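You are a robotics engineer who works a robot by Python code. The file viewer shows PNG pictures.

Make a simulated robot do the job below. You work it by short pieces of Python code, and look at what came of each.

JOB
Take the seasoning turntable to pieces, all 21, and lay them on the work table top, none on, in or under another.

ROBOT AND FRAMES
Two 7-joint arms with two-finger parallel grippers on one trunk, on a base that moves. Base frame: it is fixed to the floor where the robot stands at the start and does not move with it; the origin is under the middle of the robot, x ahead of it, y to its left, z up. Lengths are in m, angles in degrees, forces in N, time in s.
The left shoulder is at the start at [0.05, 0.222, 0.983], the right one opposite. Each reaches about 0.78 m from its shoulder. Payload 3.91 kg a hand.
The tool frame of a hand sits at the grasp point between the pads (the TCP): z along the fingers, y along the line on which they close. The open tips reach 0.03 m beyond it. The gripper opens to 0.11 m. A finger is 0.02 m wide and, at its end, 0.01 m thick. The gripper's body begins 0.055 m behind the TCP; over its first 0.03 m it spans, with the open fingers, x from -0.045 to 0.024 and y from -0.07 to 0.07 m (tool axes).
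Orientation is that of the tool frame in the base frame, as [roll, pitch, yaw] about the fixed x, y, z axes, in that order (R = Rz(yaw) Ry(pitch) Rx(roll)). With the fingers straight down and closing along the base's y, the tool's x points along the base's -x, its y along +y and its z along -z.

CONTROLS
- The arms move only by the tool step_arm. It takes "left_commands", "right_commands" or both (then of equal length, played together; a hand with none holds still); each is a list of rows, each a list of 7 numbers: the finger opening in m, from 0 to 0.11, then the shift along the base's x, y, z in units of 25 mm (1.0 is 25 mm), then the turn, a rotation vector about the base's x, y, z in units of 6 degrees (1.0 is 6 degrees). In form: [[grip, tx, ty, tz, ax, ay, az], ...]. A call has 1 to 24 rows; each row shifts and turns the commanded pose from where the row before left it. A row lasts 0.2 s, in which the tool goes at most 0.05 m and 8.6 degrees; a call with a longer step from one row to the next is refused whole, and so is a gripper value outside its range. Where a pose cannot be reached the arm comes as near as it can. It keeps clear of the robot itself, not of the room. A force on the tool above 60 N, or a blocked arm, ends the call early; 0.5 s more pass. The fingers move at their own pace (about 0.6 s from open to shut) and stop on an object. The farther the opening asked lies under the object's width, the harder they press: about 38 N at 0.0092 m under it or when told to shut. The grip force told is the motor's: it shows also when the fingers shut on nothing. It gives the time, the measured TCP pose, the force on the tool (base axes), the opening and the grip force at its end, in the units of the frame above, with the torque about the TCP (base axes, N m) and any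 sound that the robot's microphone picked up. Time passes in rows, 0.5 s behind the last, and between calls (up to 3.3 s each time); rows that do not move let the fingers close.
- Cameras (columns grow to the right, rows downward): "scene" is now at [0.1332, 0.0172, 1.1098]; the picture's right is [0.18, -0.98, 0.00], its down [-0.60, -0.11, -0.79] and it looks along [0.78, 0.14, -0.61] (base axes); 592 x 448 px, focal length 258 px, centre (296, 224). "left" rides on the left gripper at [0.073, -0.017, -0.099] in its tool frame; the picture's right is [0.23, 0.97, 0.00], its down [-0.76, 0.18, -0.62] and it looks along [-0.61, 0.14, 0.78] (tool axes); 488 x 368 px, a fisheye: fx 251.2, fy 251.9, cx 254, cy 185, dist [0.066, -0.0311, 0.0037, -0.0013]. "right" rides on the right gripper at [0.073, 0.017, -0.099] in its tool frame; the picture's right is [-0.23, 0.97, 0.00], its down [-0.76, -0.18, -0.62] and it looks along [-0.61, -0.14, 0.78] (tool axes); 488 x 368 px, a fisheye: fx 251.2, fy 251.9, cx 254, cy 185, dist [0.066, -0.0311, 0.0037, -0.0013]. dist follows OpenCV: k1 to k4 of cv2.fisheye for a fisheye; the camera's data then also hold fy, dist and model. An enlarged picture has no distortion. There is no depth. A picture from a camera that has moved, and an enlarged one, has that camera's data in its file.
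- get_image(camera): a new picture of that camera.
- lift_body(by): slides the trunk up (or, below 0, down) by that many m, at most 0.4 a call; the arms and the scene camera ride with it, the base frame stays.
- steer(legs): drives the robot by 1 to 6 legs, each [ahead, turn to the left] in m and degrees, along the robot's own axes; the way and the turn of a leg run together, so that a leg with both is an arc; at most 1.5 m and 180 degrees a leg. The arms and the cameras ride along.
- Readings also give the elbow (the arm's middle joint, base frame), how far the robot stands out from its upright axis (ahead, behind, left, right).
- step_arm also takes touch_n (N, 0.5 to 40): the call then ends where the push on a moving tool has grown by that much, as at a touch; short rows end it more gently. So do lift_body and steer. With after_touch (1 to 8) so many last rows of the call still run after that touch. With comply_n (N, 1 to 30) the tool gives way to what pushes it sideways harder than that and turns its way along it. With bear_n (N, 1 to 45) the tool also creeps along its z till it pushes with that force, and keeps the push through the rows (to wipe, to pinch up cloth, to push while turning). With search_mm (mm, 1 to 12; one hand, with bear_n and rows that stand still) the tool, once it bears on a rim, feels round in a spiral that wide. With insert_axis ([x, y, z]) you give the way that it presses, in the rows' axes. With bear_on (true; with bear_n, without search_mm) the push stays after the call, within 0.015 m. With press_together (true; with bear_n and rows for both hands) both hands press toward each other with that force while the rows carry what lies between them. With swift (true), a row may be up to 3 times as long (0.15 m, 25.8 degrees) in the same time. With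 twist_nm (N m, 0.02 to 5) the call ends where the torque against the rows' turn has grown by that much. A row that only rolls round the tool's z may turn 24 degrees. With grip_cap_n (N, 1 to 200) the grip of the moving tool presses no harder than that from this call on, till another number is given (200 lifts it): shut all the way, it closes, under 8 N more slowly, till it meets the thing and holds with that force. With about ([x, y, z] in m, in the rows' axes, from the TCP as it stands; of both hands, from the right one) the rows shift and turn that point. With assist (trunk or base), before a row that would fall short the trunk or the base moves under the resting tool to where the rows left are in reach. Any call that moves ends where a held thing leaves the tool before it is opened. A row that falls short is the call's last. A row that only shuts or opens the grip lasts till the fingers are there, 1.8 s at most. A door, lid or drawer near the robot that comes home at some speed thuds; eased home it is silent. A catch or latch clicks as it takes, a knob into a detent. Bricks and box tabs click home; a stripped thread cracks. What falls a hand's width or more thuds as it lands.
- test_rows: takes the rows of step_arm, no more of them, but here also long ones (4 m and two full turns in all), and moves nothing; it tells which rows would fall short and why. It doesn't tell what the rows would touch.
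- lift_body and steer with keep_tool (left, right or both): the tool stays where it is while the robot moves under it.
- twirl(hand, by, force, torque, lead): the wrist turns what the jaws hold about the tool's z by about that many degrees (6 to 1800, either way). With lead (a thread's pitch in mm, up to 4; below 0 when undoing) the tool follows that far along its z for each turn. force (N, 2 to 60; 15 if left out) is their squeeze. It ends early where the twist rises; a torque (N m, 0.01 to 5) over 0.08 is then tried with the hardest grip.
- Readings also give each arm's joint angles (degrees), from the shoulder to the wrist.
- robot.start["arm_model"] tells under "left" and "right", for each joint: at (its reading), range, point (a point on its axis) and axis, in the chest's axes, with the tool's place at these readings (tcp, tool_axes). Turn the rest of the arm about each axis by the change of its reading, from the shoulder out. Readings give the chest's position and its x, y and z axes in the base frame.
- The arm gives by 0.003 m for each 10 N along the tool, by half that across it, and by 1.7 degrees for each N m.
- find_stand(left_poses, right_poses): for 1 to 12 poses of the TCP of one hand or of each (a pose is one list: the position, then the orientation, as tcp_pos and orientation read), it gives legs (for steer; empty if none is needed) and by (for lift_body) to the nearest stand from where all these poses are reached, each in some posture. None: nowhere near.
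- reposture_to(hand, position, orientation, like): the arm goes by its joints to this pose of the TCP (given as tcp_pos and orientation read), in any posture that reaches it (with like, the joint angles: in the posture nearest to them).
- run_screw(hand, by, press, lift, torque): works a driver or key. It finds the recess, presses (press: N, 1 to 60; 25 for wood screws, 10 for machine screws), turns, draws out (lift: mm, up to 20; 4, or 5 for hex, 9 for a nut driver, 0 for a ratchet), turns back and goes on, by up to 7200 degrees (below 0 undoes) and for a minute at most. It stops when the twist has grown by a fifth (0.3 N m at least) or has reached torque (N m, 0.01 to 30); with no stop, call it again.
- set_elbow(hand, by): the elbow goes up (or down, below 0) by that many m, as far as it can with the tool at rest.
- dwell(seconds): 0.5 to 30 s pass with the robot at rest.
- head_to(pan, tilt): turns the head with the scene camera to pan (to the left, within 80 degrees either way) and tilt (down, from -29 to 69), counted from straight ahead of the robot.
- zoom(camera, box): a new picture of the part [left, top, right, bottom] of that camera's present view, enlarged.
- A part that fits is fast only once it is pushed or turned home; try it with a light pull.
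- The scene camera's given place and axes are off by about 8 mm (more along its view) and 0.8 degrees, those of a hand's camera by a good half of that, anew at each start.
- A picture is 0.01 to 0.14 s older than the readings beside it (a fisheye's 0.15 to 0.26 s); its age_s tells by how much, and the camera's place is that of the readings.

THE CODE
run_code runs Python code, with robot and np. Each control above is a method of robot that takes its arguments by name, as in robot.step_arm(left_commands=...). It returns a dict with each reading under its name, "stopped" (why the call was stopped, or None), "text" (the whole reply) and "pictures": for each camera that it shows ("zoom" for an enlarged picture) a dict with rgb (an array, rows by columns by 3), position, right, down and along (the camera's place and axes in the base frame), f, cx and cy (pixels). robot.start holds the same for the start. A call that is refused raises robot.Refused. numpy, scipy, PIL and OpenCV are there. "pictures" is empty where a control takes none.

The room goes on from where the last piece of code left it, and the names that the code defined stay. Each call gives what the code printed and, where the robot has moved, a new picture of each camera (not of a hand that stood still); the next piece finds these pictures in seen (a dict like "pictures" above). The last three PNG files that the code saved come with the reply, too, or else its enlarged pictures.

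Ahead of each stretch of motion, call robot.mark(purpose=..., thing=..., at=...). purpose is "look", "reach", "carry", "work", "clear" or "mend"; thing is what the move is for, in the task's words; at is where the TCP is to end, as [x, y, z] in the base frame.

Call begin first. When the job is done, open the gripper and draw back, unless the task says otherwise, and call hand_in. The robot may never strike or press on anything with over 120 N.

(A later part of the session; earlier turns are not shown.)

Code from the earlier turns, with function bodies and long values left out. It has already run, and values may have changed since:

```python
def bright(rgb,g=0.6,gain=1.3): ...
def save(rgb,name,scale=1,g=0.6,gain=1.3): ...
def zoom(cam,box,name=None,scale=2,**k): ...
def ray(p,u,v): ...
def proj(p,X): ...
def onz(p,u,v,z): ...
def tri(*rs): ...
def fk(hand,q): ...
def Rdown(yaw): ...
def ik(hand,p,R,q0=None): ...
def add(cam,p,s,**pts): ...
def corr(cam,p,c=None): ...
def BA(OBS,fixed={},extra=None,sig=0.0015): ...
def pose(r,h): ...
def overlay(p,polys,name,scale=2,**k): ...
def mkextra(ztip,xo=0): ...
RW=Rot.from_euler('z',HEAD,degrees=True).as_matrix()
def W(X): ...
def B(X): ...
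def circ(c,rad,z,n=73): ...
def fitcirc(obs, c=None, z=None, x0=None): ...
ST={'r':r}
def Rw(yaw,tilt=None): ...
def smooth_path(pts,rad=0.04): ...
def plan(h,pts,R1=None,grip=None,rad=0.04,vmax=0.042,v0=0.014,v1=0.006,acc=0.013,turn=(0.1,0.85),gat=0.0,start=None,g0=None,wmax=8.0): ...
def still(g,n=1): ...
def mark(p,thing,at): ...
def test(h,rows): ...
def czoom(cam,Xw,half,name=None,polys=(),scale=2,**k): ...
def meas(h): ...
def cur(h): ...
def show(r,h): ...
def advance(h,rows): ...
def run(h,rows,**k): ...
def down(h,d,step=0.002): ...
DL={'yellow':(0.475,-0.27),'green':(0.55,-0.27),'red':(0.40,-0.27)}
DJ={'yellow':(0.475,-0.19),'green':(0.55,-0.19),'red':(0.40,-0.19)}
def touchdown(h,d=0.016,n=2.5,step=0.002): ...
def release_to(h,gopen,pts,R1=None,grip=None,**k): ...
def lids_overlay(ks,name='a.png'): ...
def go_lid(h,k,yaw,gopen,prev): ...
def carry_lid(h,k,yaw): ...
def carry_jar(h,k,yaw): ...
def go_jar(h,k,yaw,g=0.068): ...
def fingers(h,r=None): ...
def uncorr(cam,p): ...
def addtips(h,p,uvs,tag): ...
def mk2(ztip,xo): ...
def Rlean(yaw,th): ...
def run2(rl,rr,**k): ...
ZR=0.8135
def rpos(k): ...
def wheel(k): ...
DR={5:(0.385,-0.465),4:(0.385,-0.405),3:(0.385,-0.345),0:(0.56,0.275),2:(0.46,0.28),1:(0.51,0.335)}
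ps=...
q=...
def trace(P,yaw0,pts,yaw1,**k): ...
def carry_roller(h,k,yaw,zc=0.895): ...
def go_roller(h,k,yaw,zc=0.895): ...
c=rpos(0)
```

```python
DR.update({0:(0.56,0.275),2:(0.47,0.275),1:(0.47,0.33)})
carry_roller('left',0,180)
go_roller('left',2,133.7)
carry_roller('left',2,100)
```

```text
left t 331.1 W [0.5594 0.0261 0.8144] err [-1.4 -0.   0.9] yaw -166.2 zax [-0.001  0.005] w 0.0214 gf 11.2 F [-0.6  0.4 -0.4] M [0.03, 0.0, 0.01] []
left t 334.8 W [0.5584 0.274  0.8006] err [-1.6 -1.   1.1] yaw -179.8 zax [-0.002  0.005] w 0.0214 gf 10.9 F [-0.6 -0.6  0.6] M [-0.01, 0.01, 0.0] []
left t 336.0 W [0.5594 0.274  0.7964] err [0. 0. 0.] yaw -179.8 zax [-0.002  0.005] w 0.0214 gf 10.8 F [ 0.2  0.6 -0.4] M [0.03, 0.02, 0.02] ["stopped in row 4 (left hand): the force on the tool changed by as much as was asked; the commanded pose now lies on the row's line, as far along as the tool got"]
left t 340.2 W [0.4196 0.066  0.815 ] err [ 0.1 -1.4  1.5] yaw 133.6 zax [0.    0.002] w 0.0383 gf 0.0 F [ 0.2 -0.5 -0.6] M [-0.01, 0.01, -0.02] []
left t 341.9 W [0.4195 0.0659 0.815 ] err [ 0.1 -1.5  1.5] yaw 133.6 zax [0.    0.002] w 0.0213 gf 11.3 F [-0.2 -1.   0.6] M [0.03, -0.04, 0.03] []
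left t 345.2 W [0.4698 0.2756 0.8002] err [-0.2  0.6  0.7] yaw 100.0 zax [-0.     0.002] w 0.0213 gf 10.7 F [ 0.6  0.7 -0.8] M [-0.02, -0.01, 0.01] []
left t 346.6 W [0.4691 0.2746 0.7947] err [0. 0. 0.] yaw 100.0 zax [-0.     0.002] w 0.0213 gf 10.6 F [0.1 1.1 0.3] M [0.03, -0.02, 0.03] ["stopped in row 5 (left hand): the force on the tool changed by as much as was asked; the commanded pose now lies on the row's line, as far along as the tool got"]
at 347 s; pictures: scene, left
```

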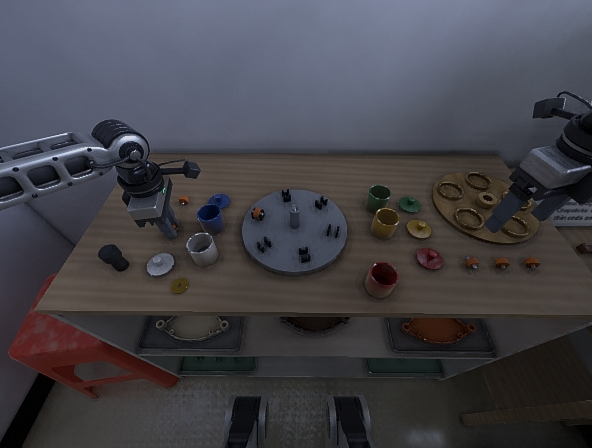

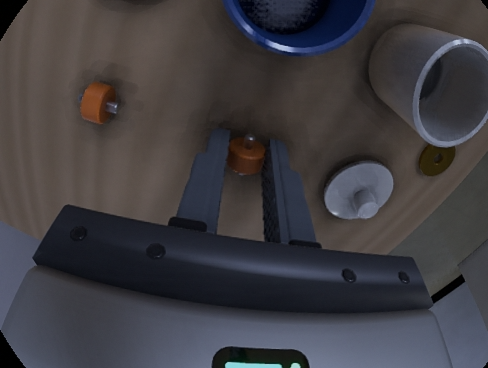

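```python
go_roller('left',1,73.7)
carry_roller('left',1,85)
P,_=cur('left');CS=np.array([0.4783,0.0060]);ZS=0.834
mark('clear','roller',[*P[:2],0.84])
rows=still(0.034,1)+plan('left',[[*P[:2],0.905],[*CS,0.905],[*CS,ZS]],Rw(75),grip=0.04,g0=0.034,rad=[0.05,0.03],gat=0.3,v0=0.01,vmax=0.033)
mark('reach','sleeve',[*CS,ZS]);r=run('left',rows+still(0.04,1))
pl=czoom('left',[*CS,0.81],65,'a.png',[circ(CS,.01,.8273),circ(CS,.01,.777)]+fingers('left'))
```

```text
left t 350.2 W [0.5009 0.0855 0.8143] err [-1.1 -2.1  0.8] yaw 73.5 zax [-0.003  0.003] w 0.0381 gf 0.1 F [-0.6  0.2 -0.4] M [0.02, 0.02, -0.01] []
left t 351.9 W [0.501  0.086  0.8142] err [-1.1 -1.6  0.7] yaw 73.5 zax [-0.003  0.003] w 0.0214 gf 11.0 F [-0.8 -0.5  0.3] M [0.0, -0.03, -0.02] []
left t 355.3 W [0.4697 0.3309 0.8016] err [-0.3  0.9  2.1] yaw 84.9 zax [-0.    -0.003] w 0.0214 gf 10.3 F [-0.4 -0.6  0.2] M [-0.01, 0.01, 0.01] []
left t 356.6 W [0.4697 0.33   0.795 ] err [0. 0. 0.] yaw 84.9 zax [-0.002 -0.003] w 0.0214 gf 10.8 F [ 0.4 -0.4  0. ] M [-0.01, 0.04, -0.03] ["stopped in row 4 (left hand): the force on the tool changed by as much as was asked; the commanded pose now lies on the row's line, as far along as the tool got"]
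left t 360.9 W [0.4776 0.0067 0.8345] err [-0.7  0.7  0.5] yaw 74.9 zax [-0.004  0.005] w 0.0403 gf 0.0 F [0.5 0.3 0.8] M [-0.02, -0.02, -0.01] []
at 361 s; pictures: scene, left, a.png
```

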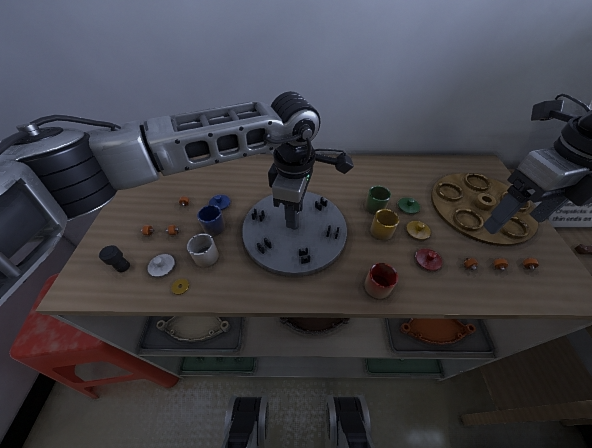

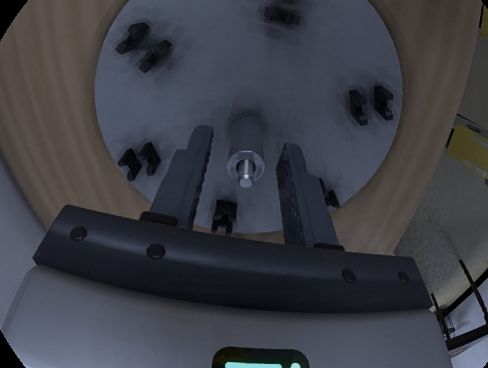

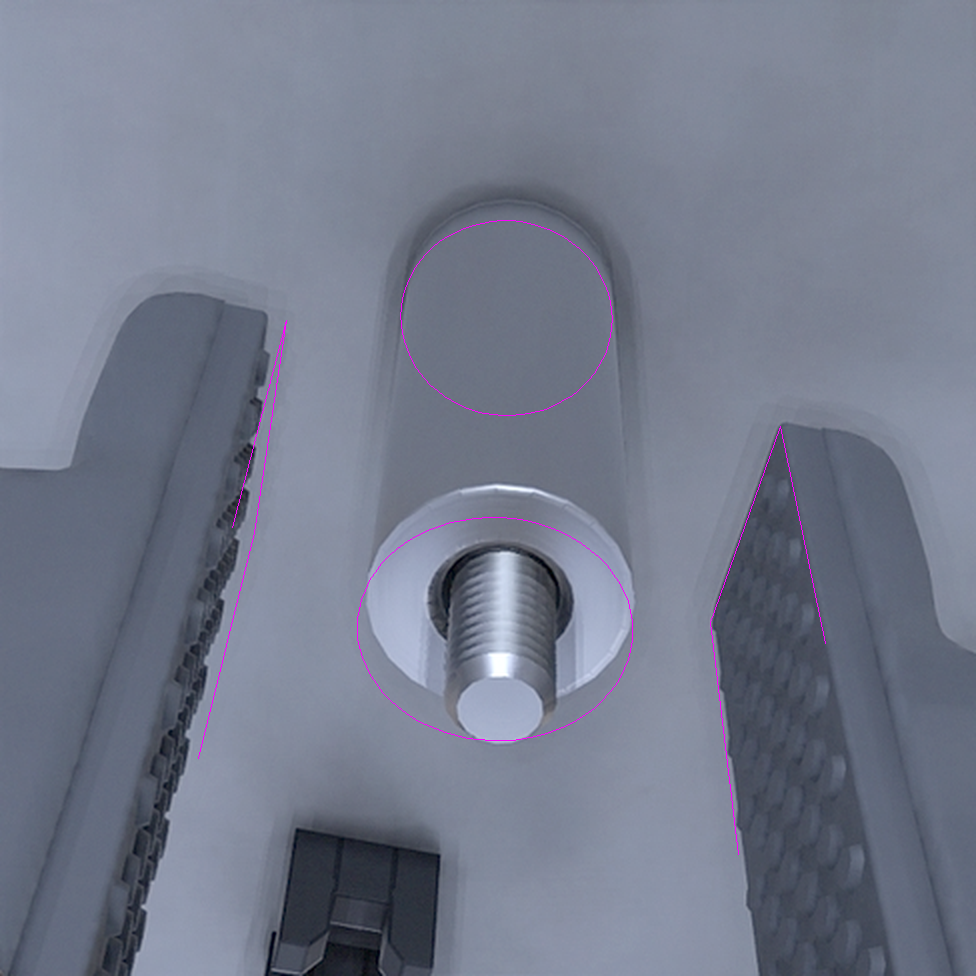

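```python
DS=(0.55,0.35)
mark('carry','sleeve',[*DS,ZS-0.018])
r=run('left',still(0,1),grip_cap_n=20)
r=run('left',[[0,0,0,0.005/0.025,0,0,0]]*16,touch_n=9)
ps=czoom('scene',[*CS,0.83],45,'a.png')
pl=czoom('left',[*CS,0.86],65,'b.png')
```

```text
left t 362.3 W [0.4777 0.0067 0.8347] err [-0.6  0.7  0.7] yaw 74.9 zax [-0.002  0.006] w 0.0192 gf 18.9 F [0.9 0.3 1.1] M [0.01, 0.0, -0.01] []
left t 365.9 W [0.4776 0.0045 0.9139] err [-0.7 -1.5 -0.1] yaw 74.9 zax [-0.004  0.006] w 0.0192 gf 18.7 F [-0.6  0.2 -0.9] M [0.0, 0.01, 0.01] []
at 366 s; pictures: scene, left, a.png, b.png
```

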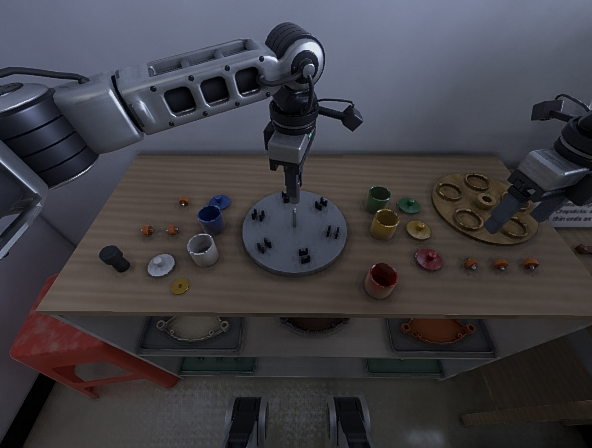

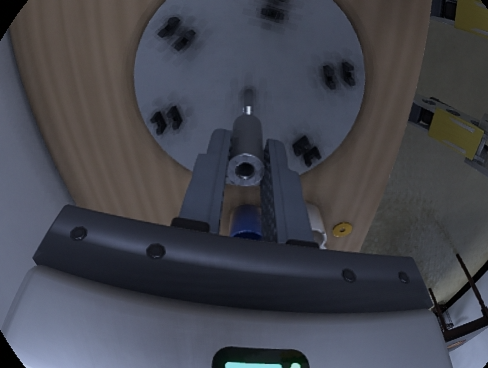

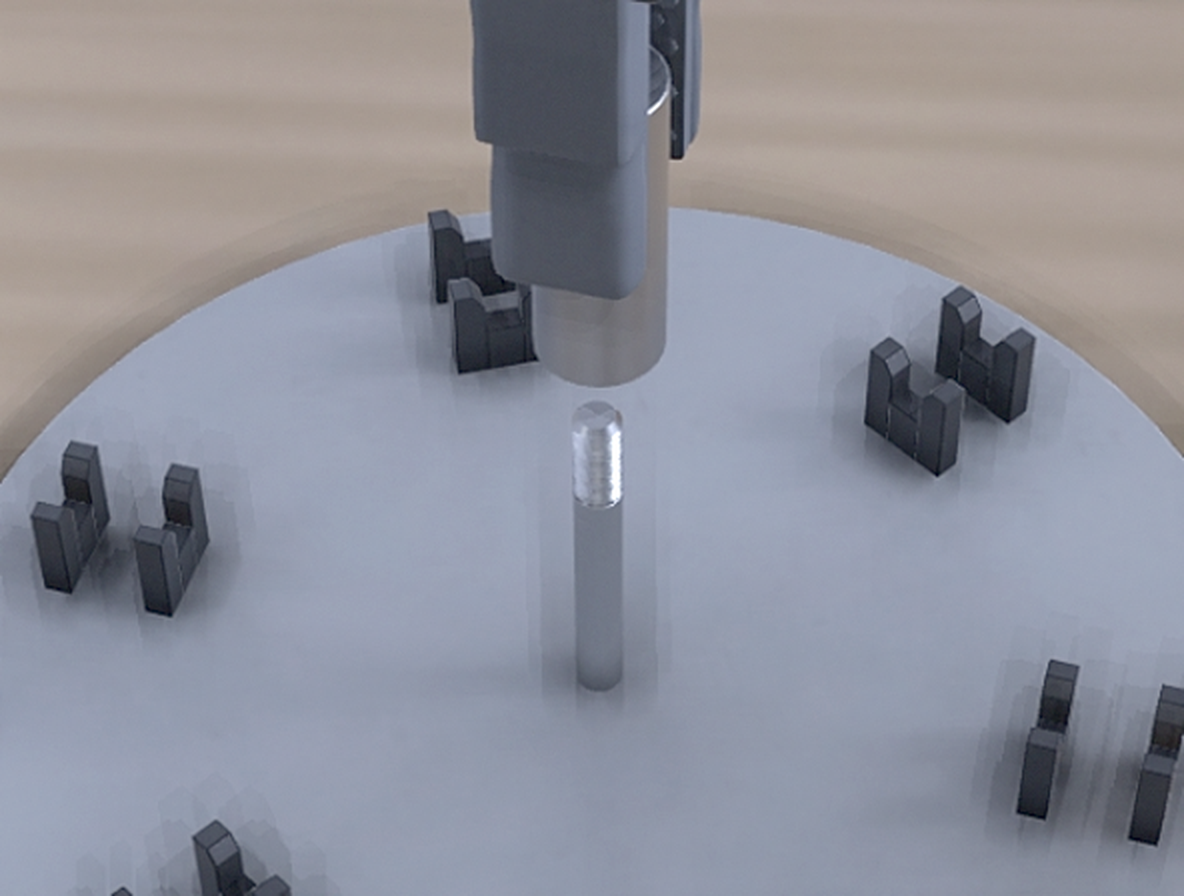

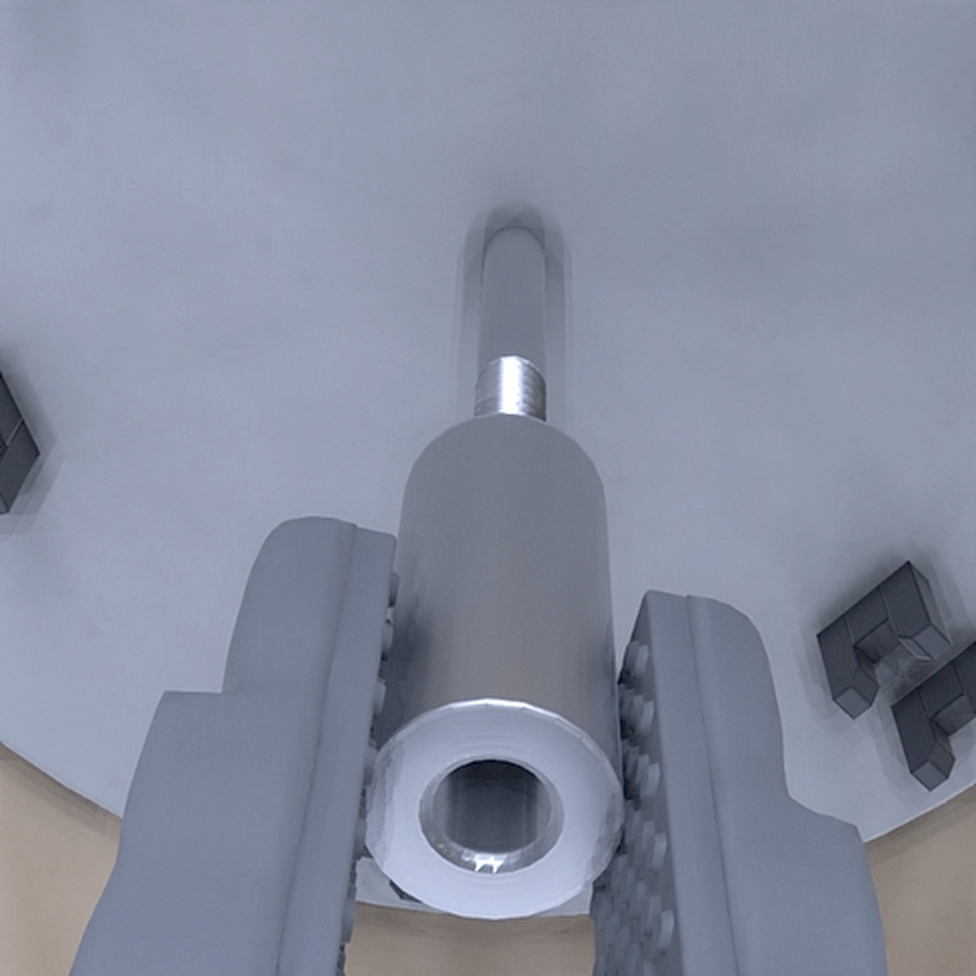

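```python
r=run('left',plan('left',[[*DS,0.925],[*DS,ZS-0.018+0.007]],Rw(75),rad=0.055,vmax=0.033))
r=touchdown('left',n=2.5);assert r['stopped']
mark('clear','sleeve',[0.47,0.36,0.96])
r=run('left',release_to('left',0.04,[[*DS,0.93],[0.47,0.36,0.96]],grip=0.08,gat=0.35,rad=0.05,v0=0.01,vmax=0.033))
save(robot.get_image(camera='scene')['pictures']['scene']['rgb'],'c.png',2)
pa=zoom('scene',[60,150,290,324],'a.png')
pb=zoom('scene',[340,145,580,327],'b.png')
```

```text
left t 369.5 W [0.5497 0.3495 0.8218] err [-0.3 -0.5 -1.2] yaw 74.9 zax [-0.004  0.006] w 0.0192 gf 19.4 F [ 0.5  0.7 -0.7] M [0.02, -0.03, 0.02] []
left t 371.0 W [0.5494 0.3486 0.8183] err [0. 0. 0.] yaw 74.9 zax [-0.002  0.004] w 0.0192 gf 19.3 F [-0.5 -0.5  0.3] M [-0.02, 0.03, 0.01] ["stopped in row 5 (left hand): the force on the tool changed by as much as was asked; the commanded pose now lies on the row's line, as far along as the tool got"]
left t 373.6 W [0.4697 0.3584 0.9605] err [-0.3 -1.6  0.5] yaw 74.9 zax [0.004 0.001] w 0.08 gf 0.0 F [ 0.4 -0.1 -0.2] M [0.04, 0.01, 0.0] []
at 374 s; pictures: scene, left, c.png, a.png, b.png
```

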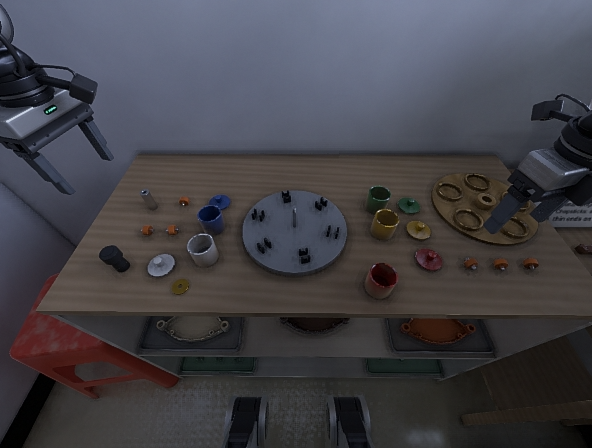

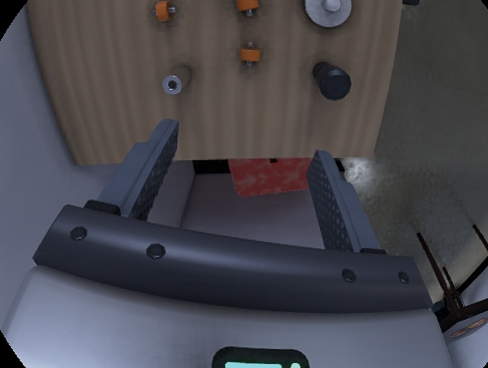

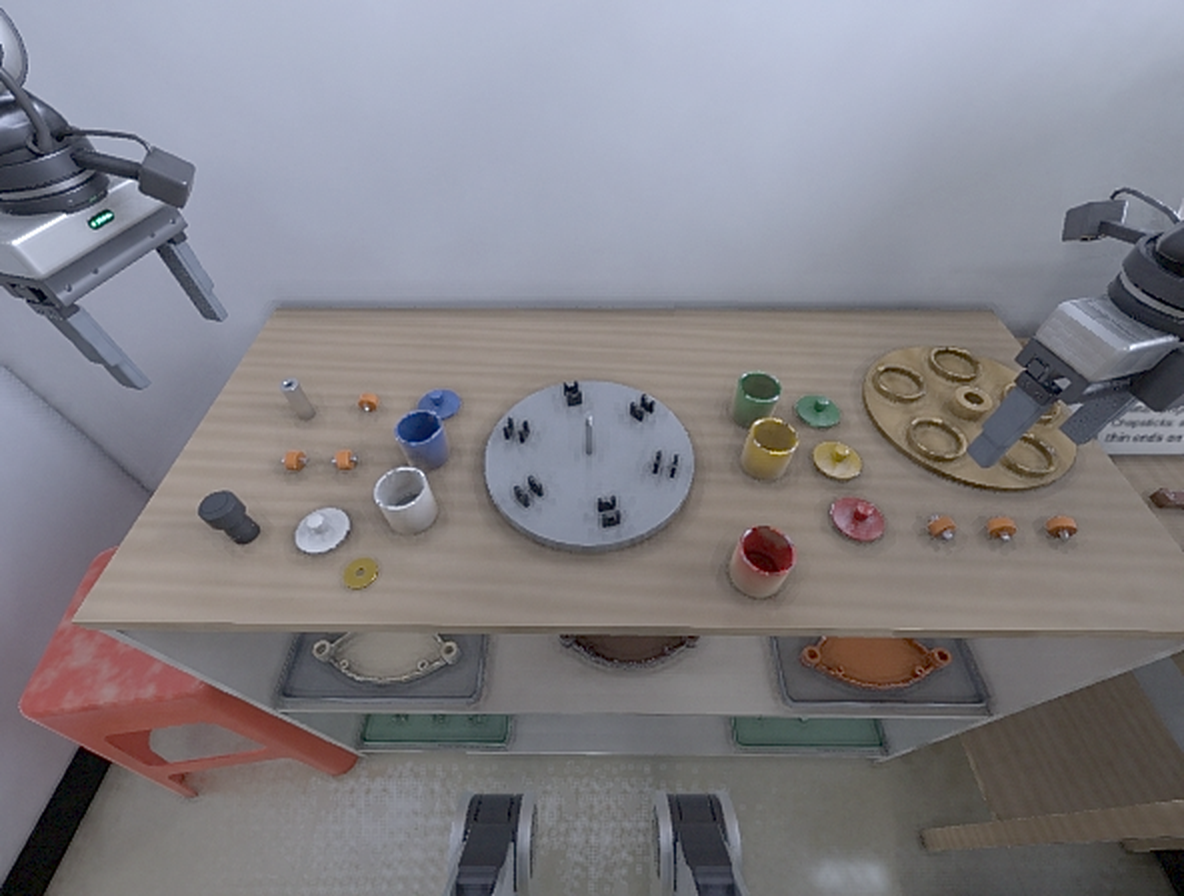

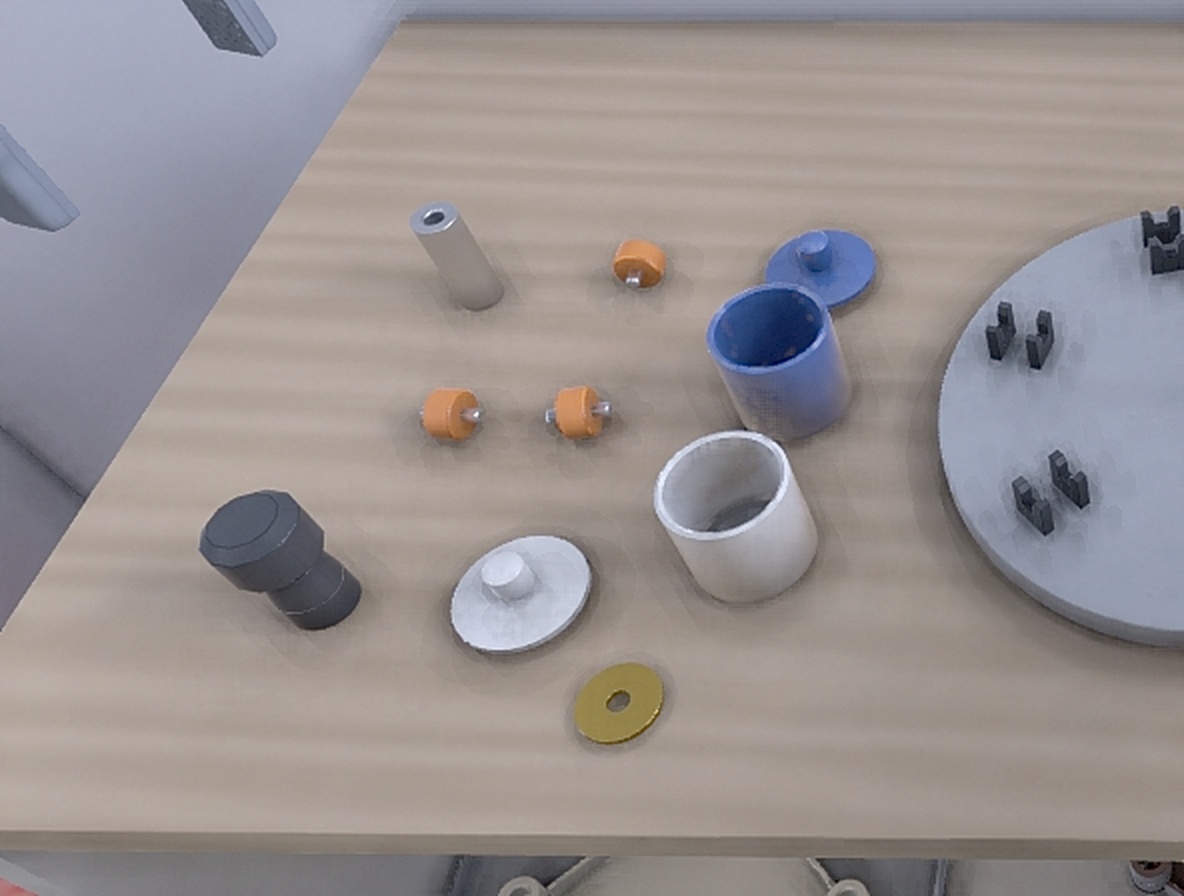

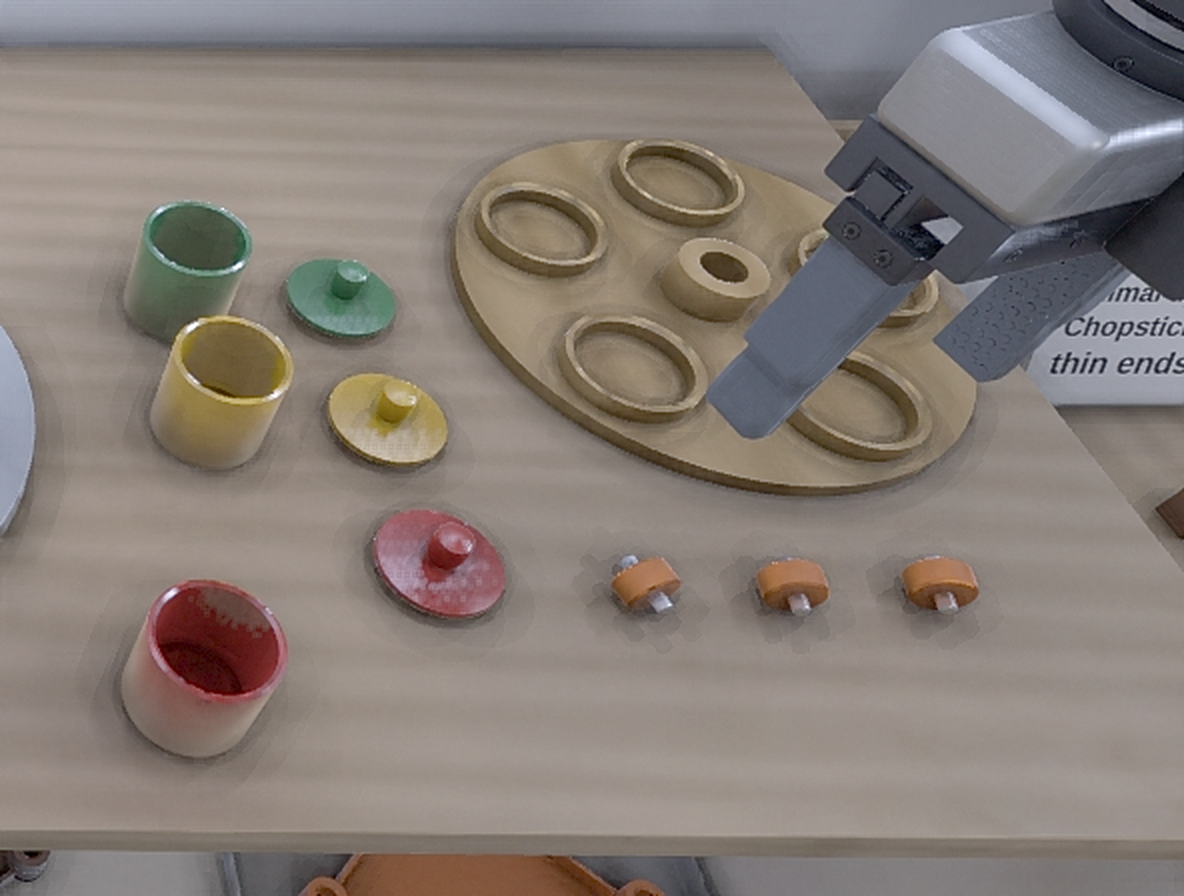

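Request:
hand_in()

```text
Handed in.
```

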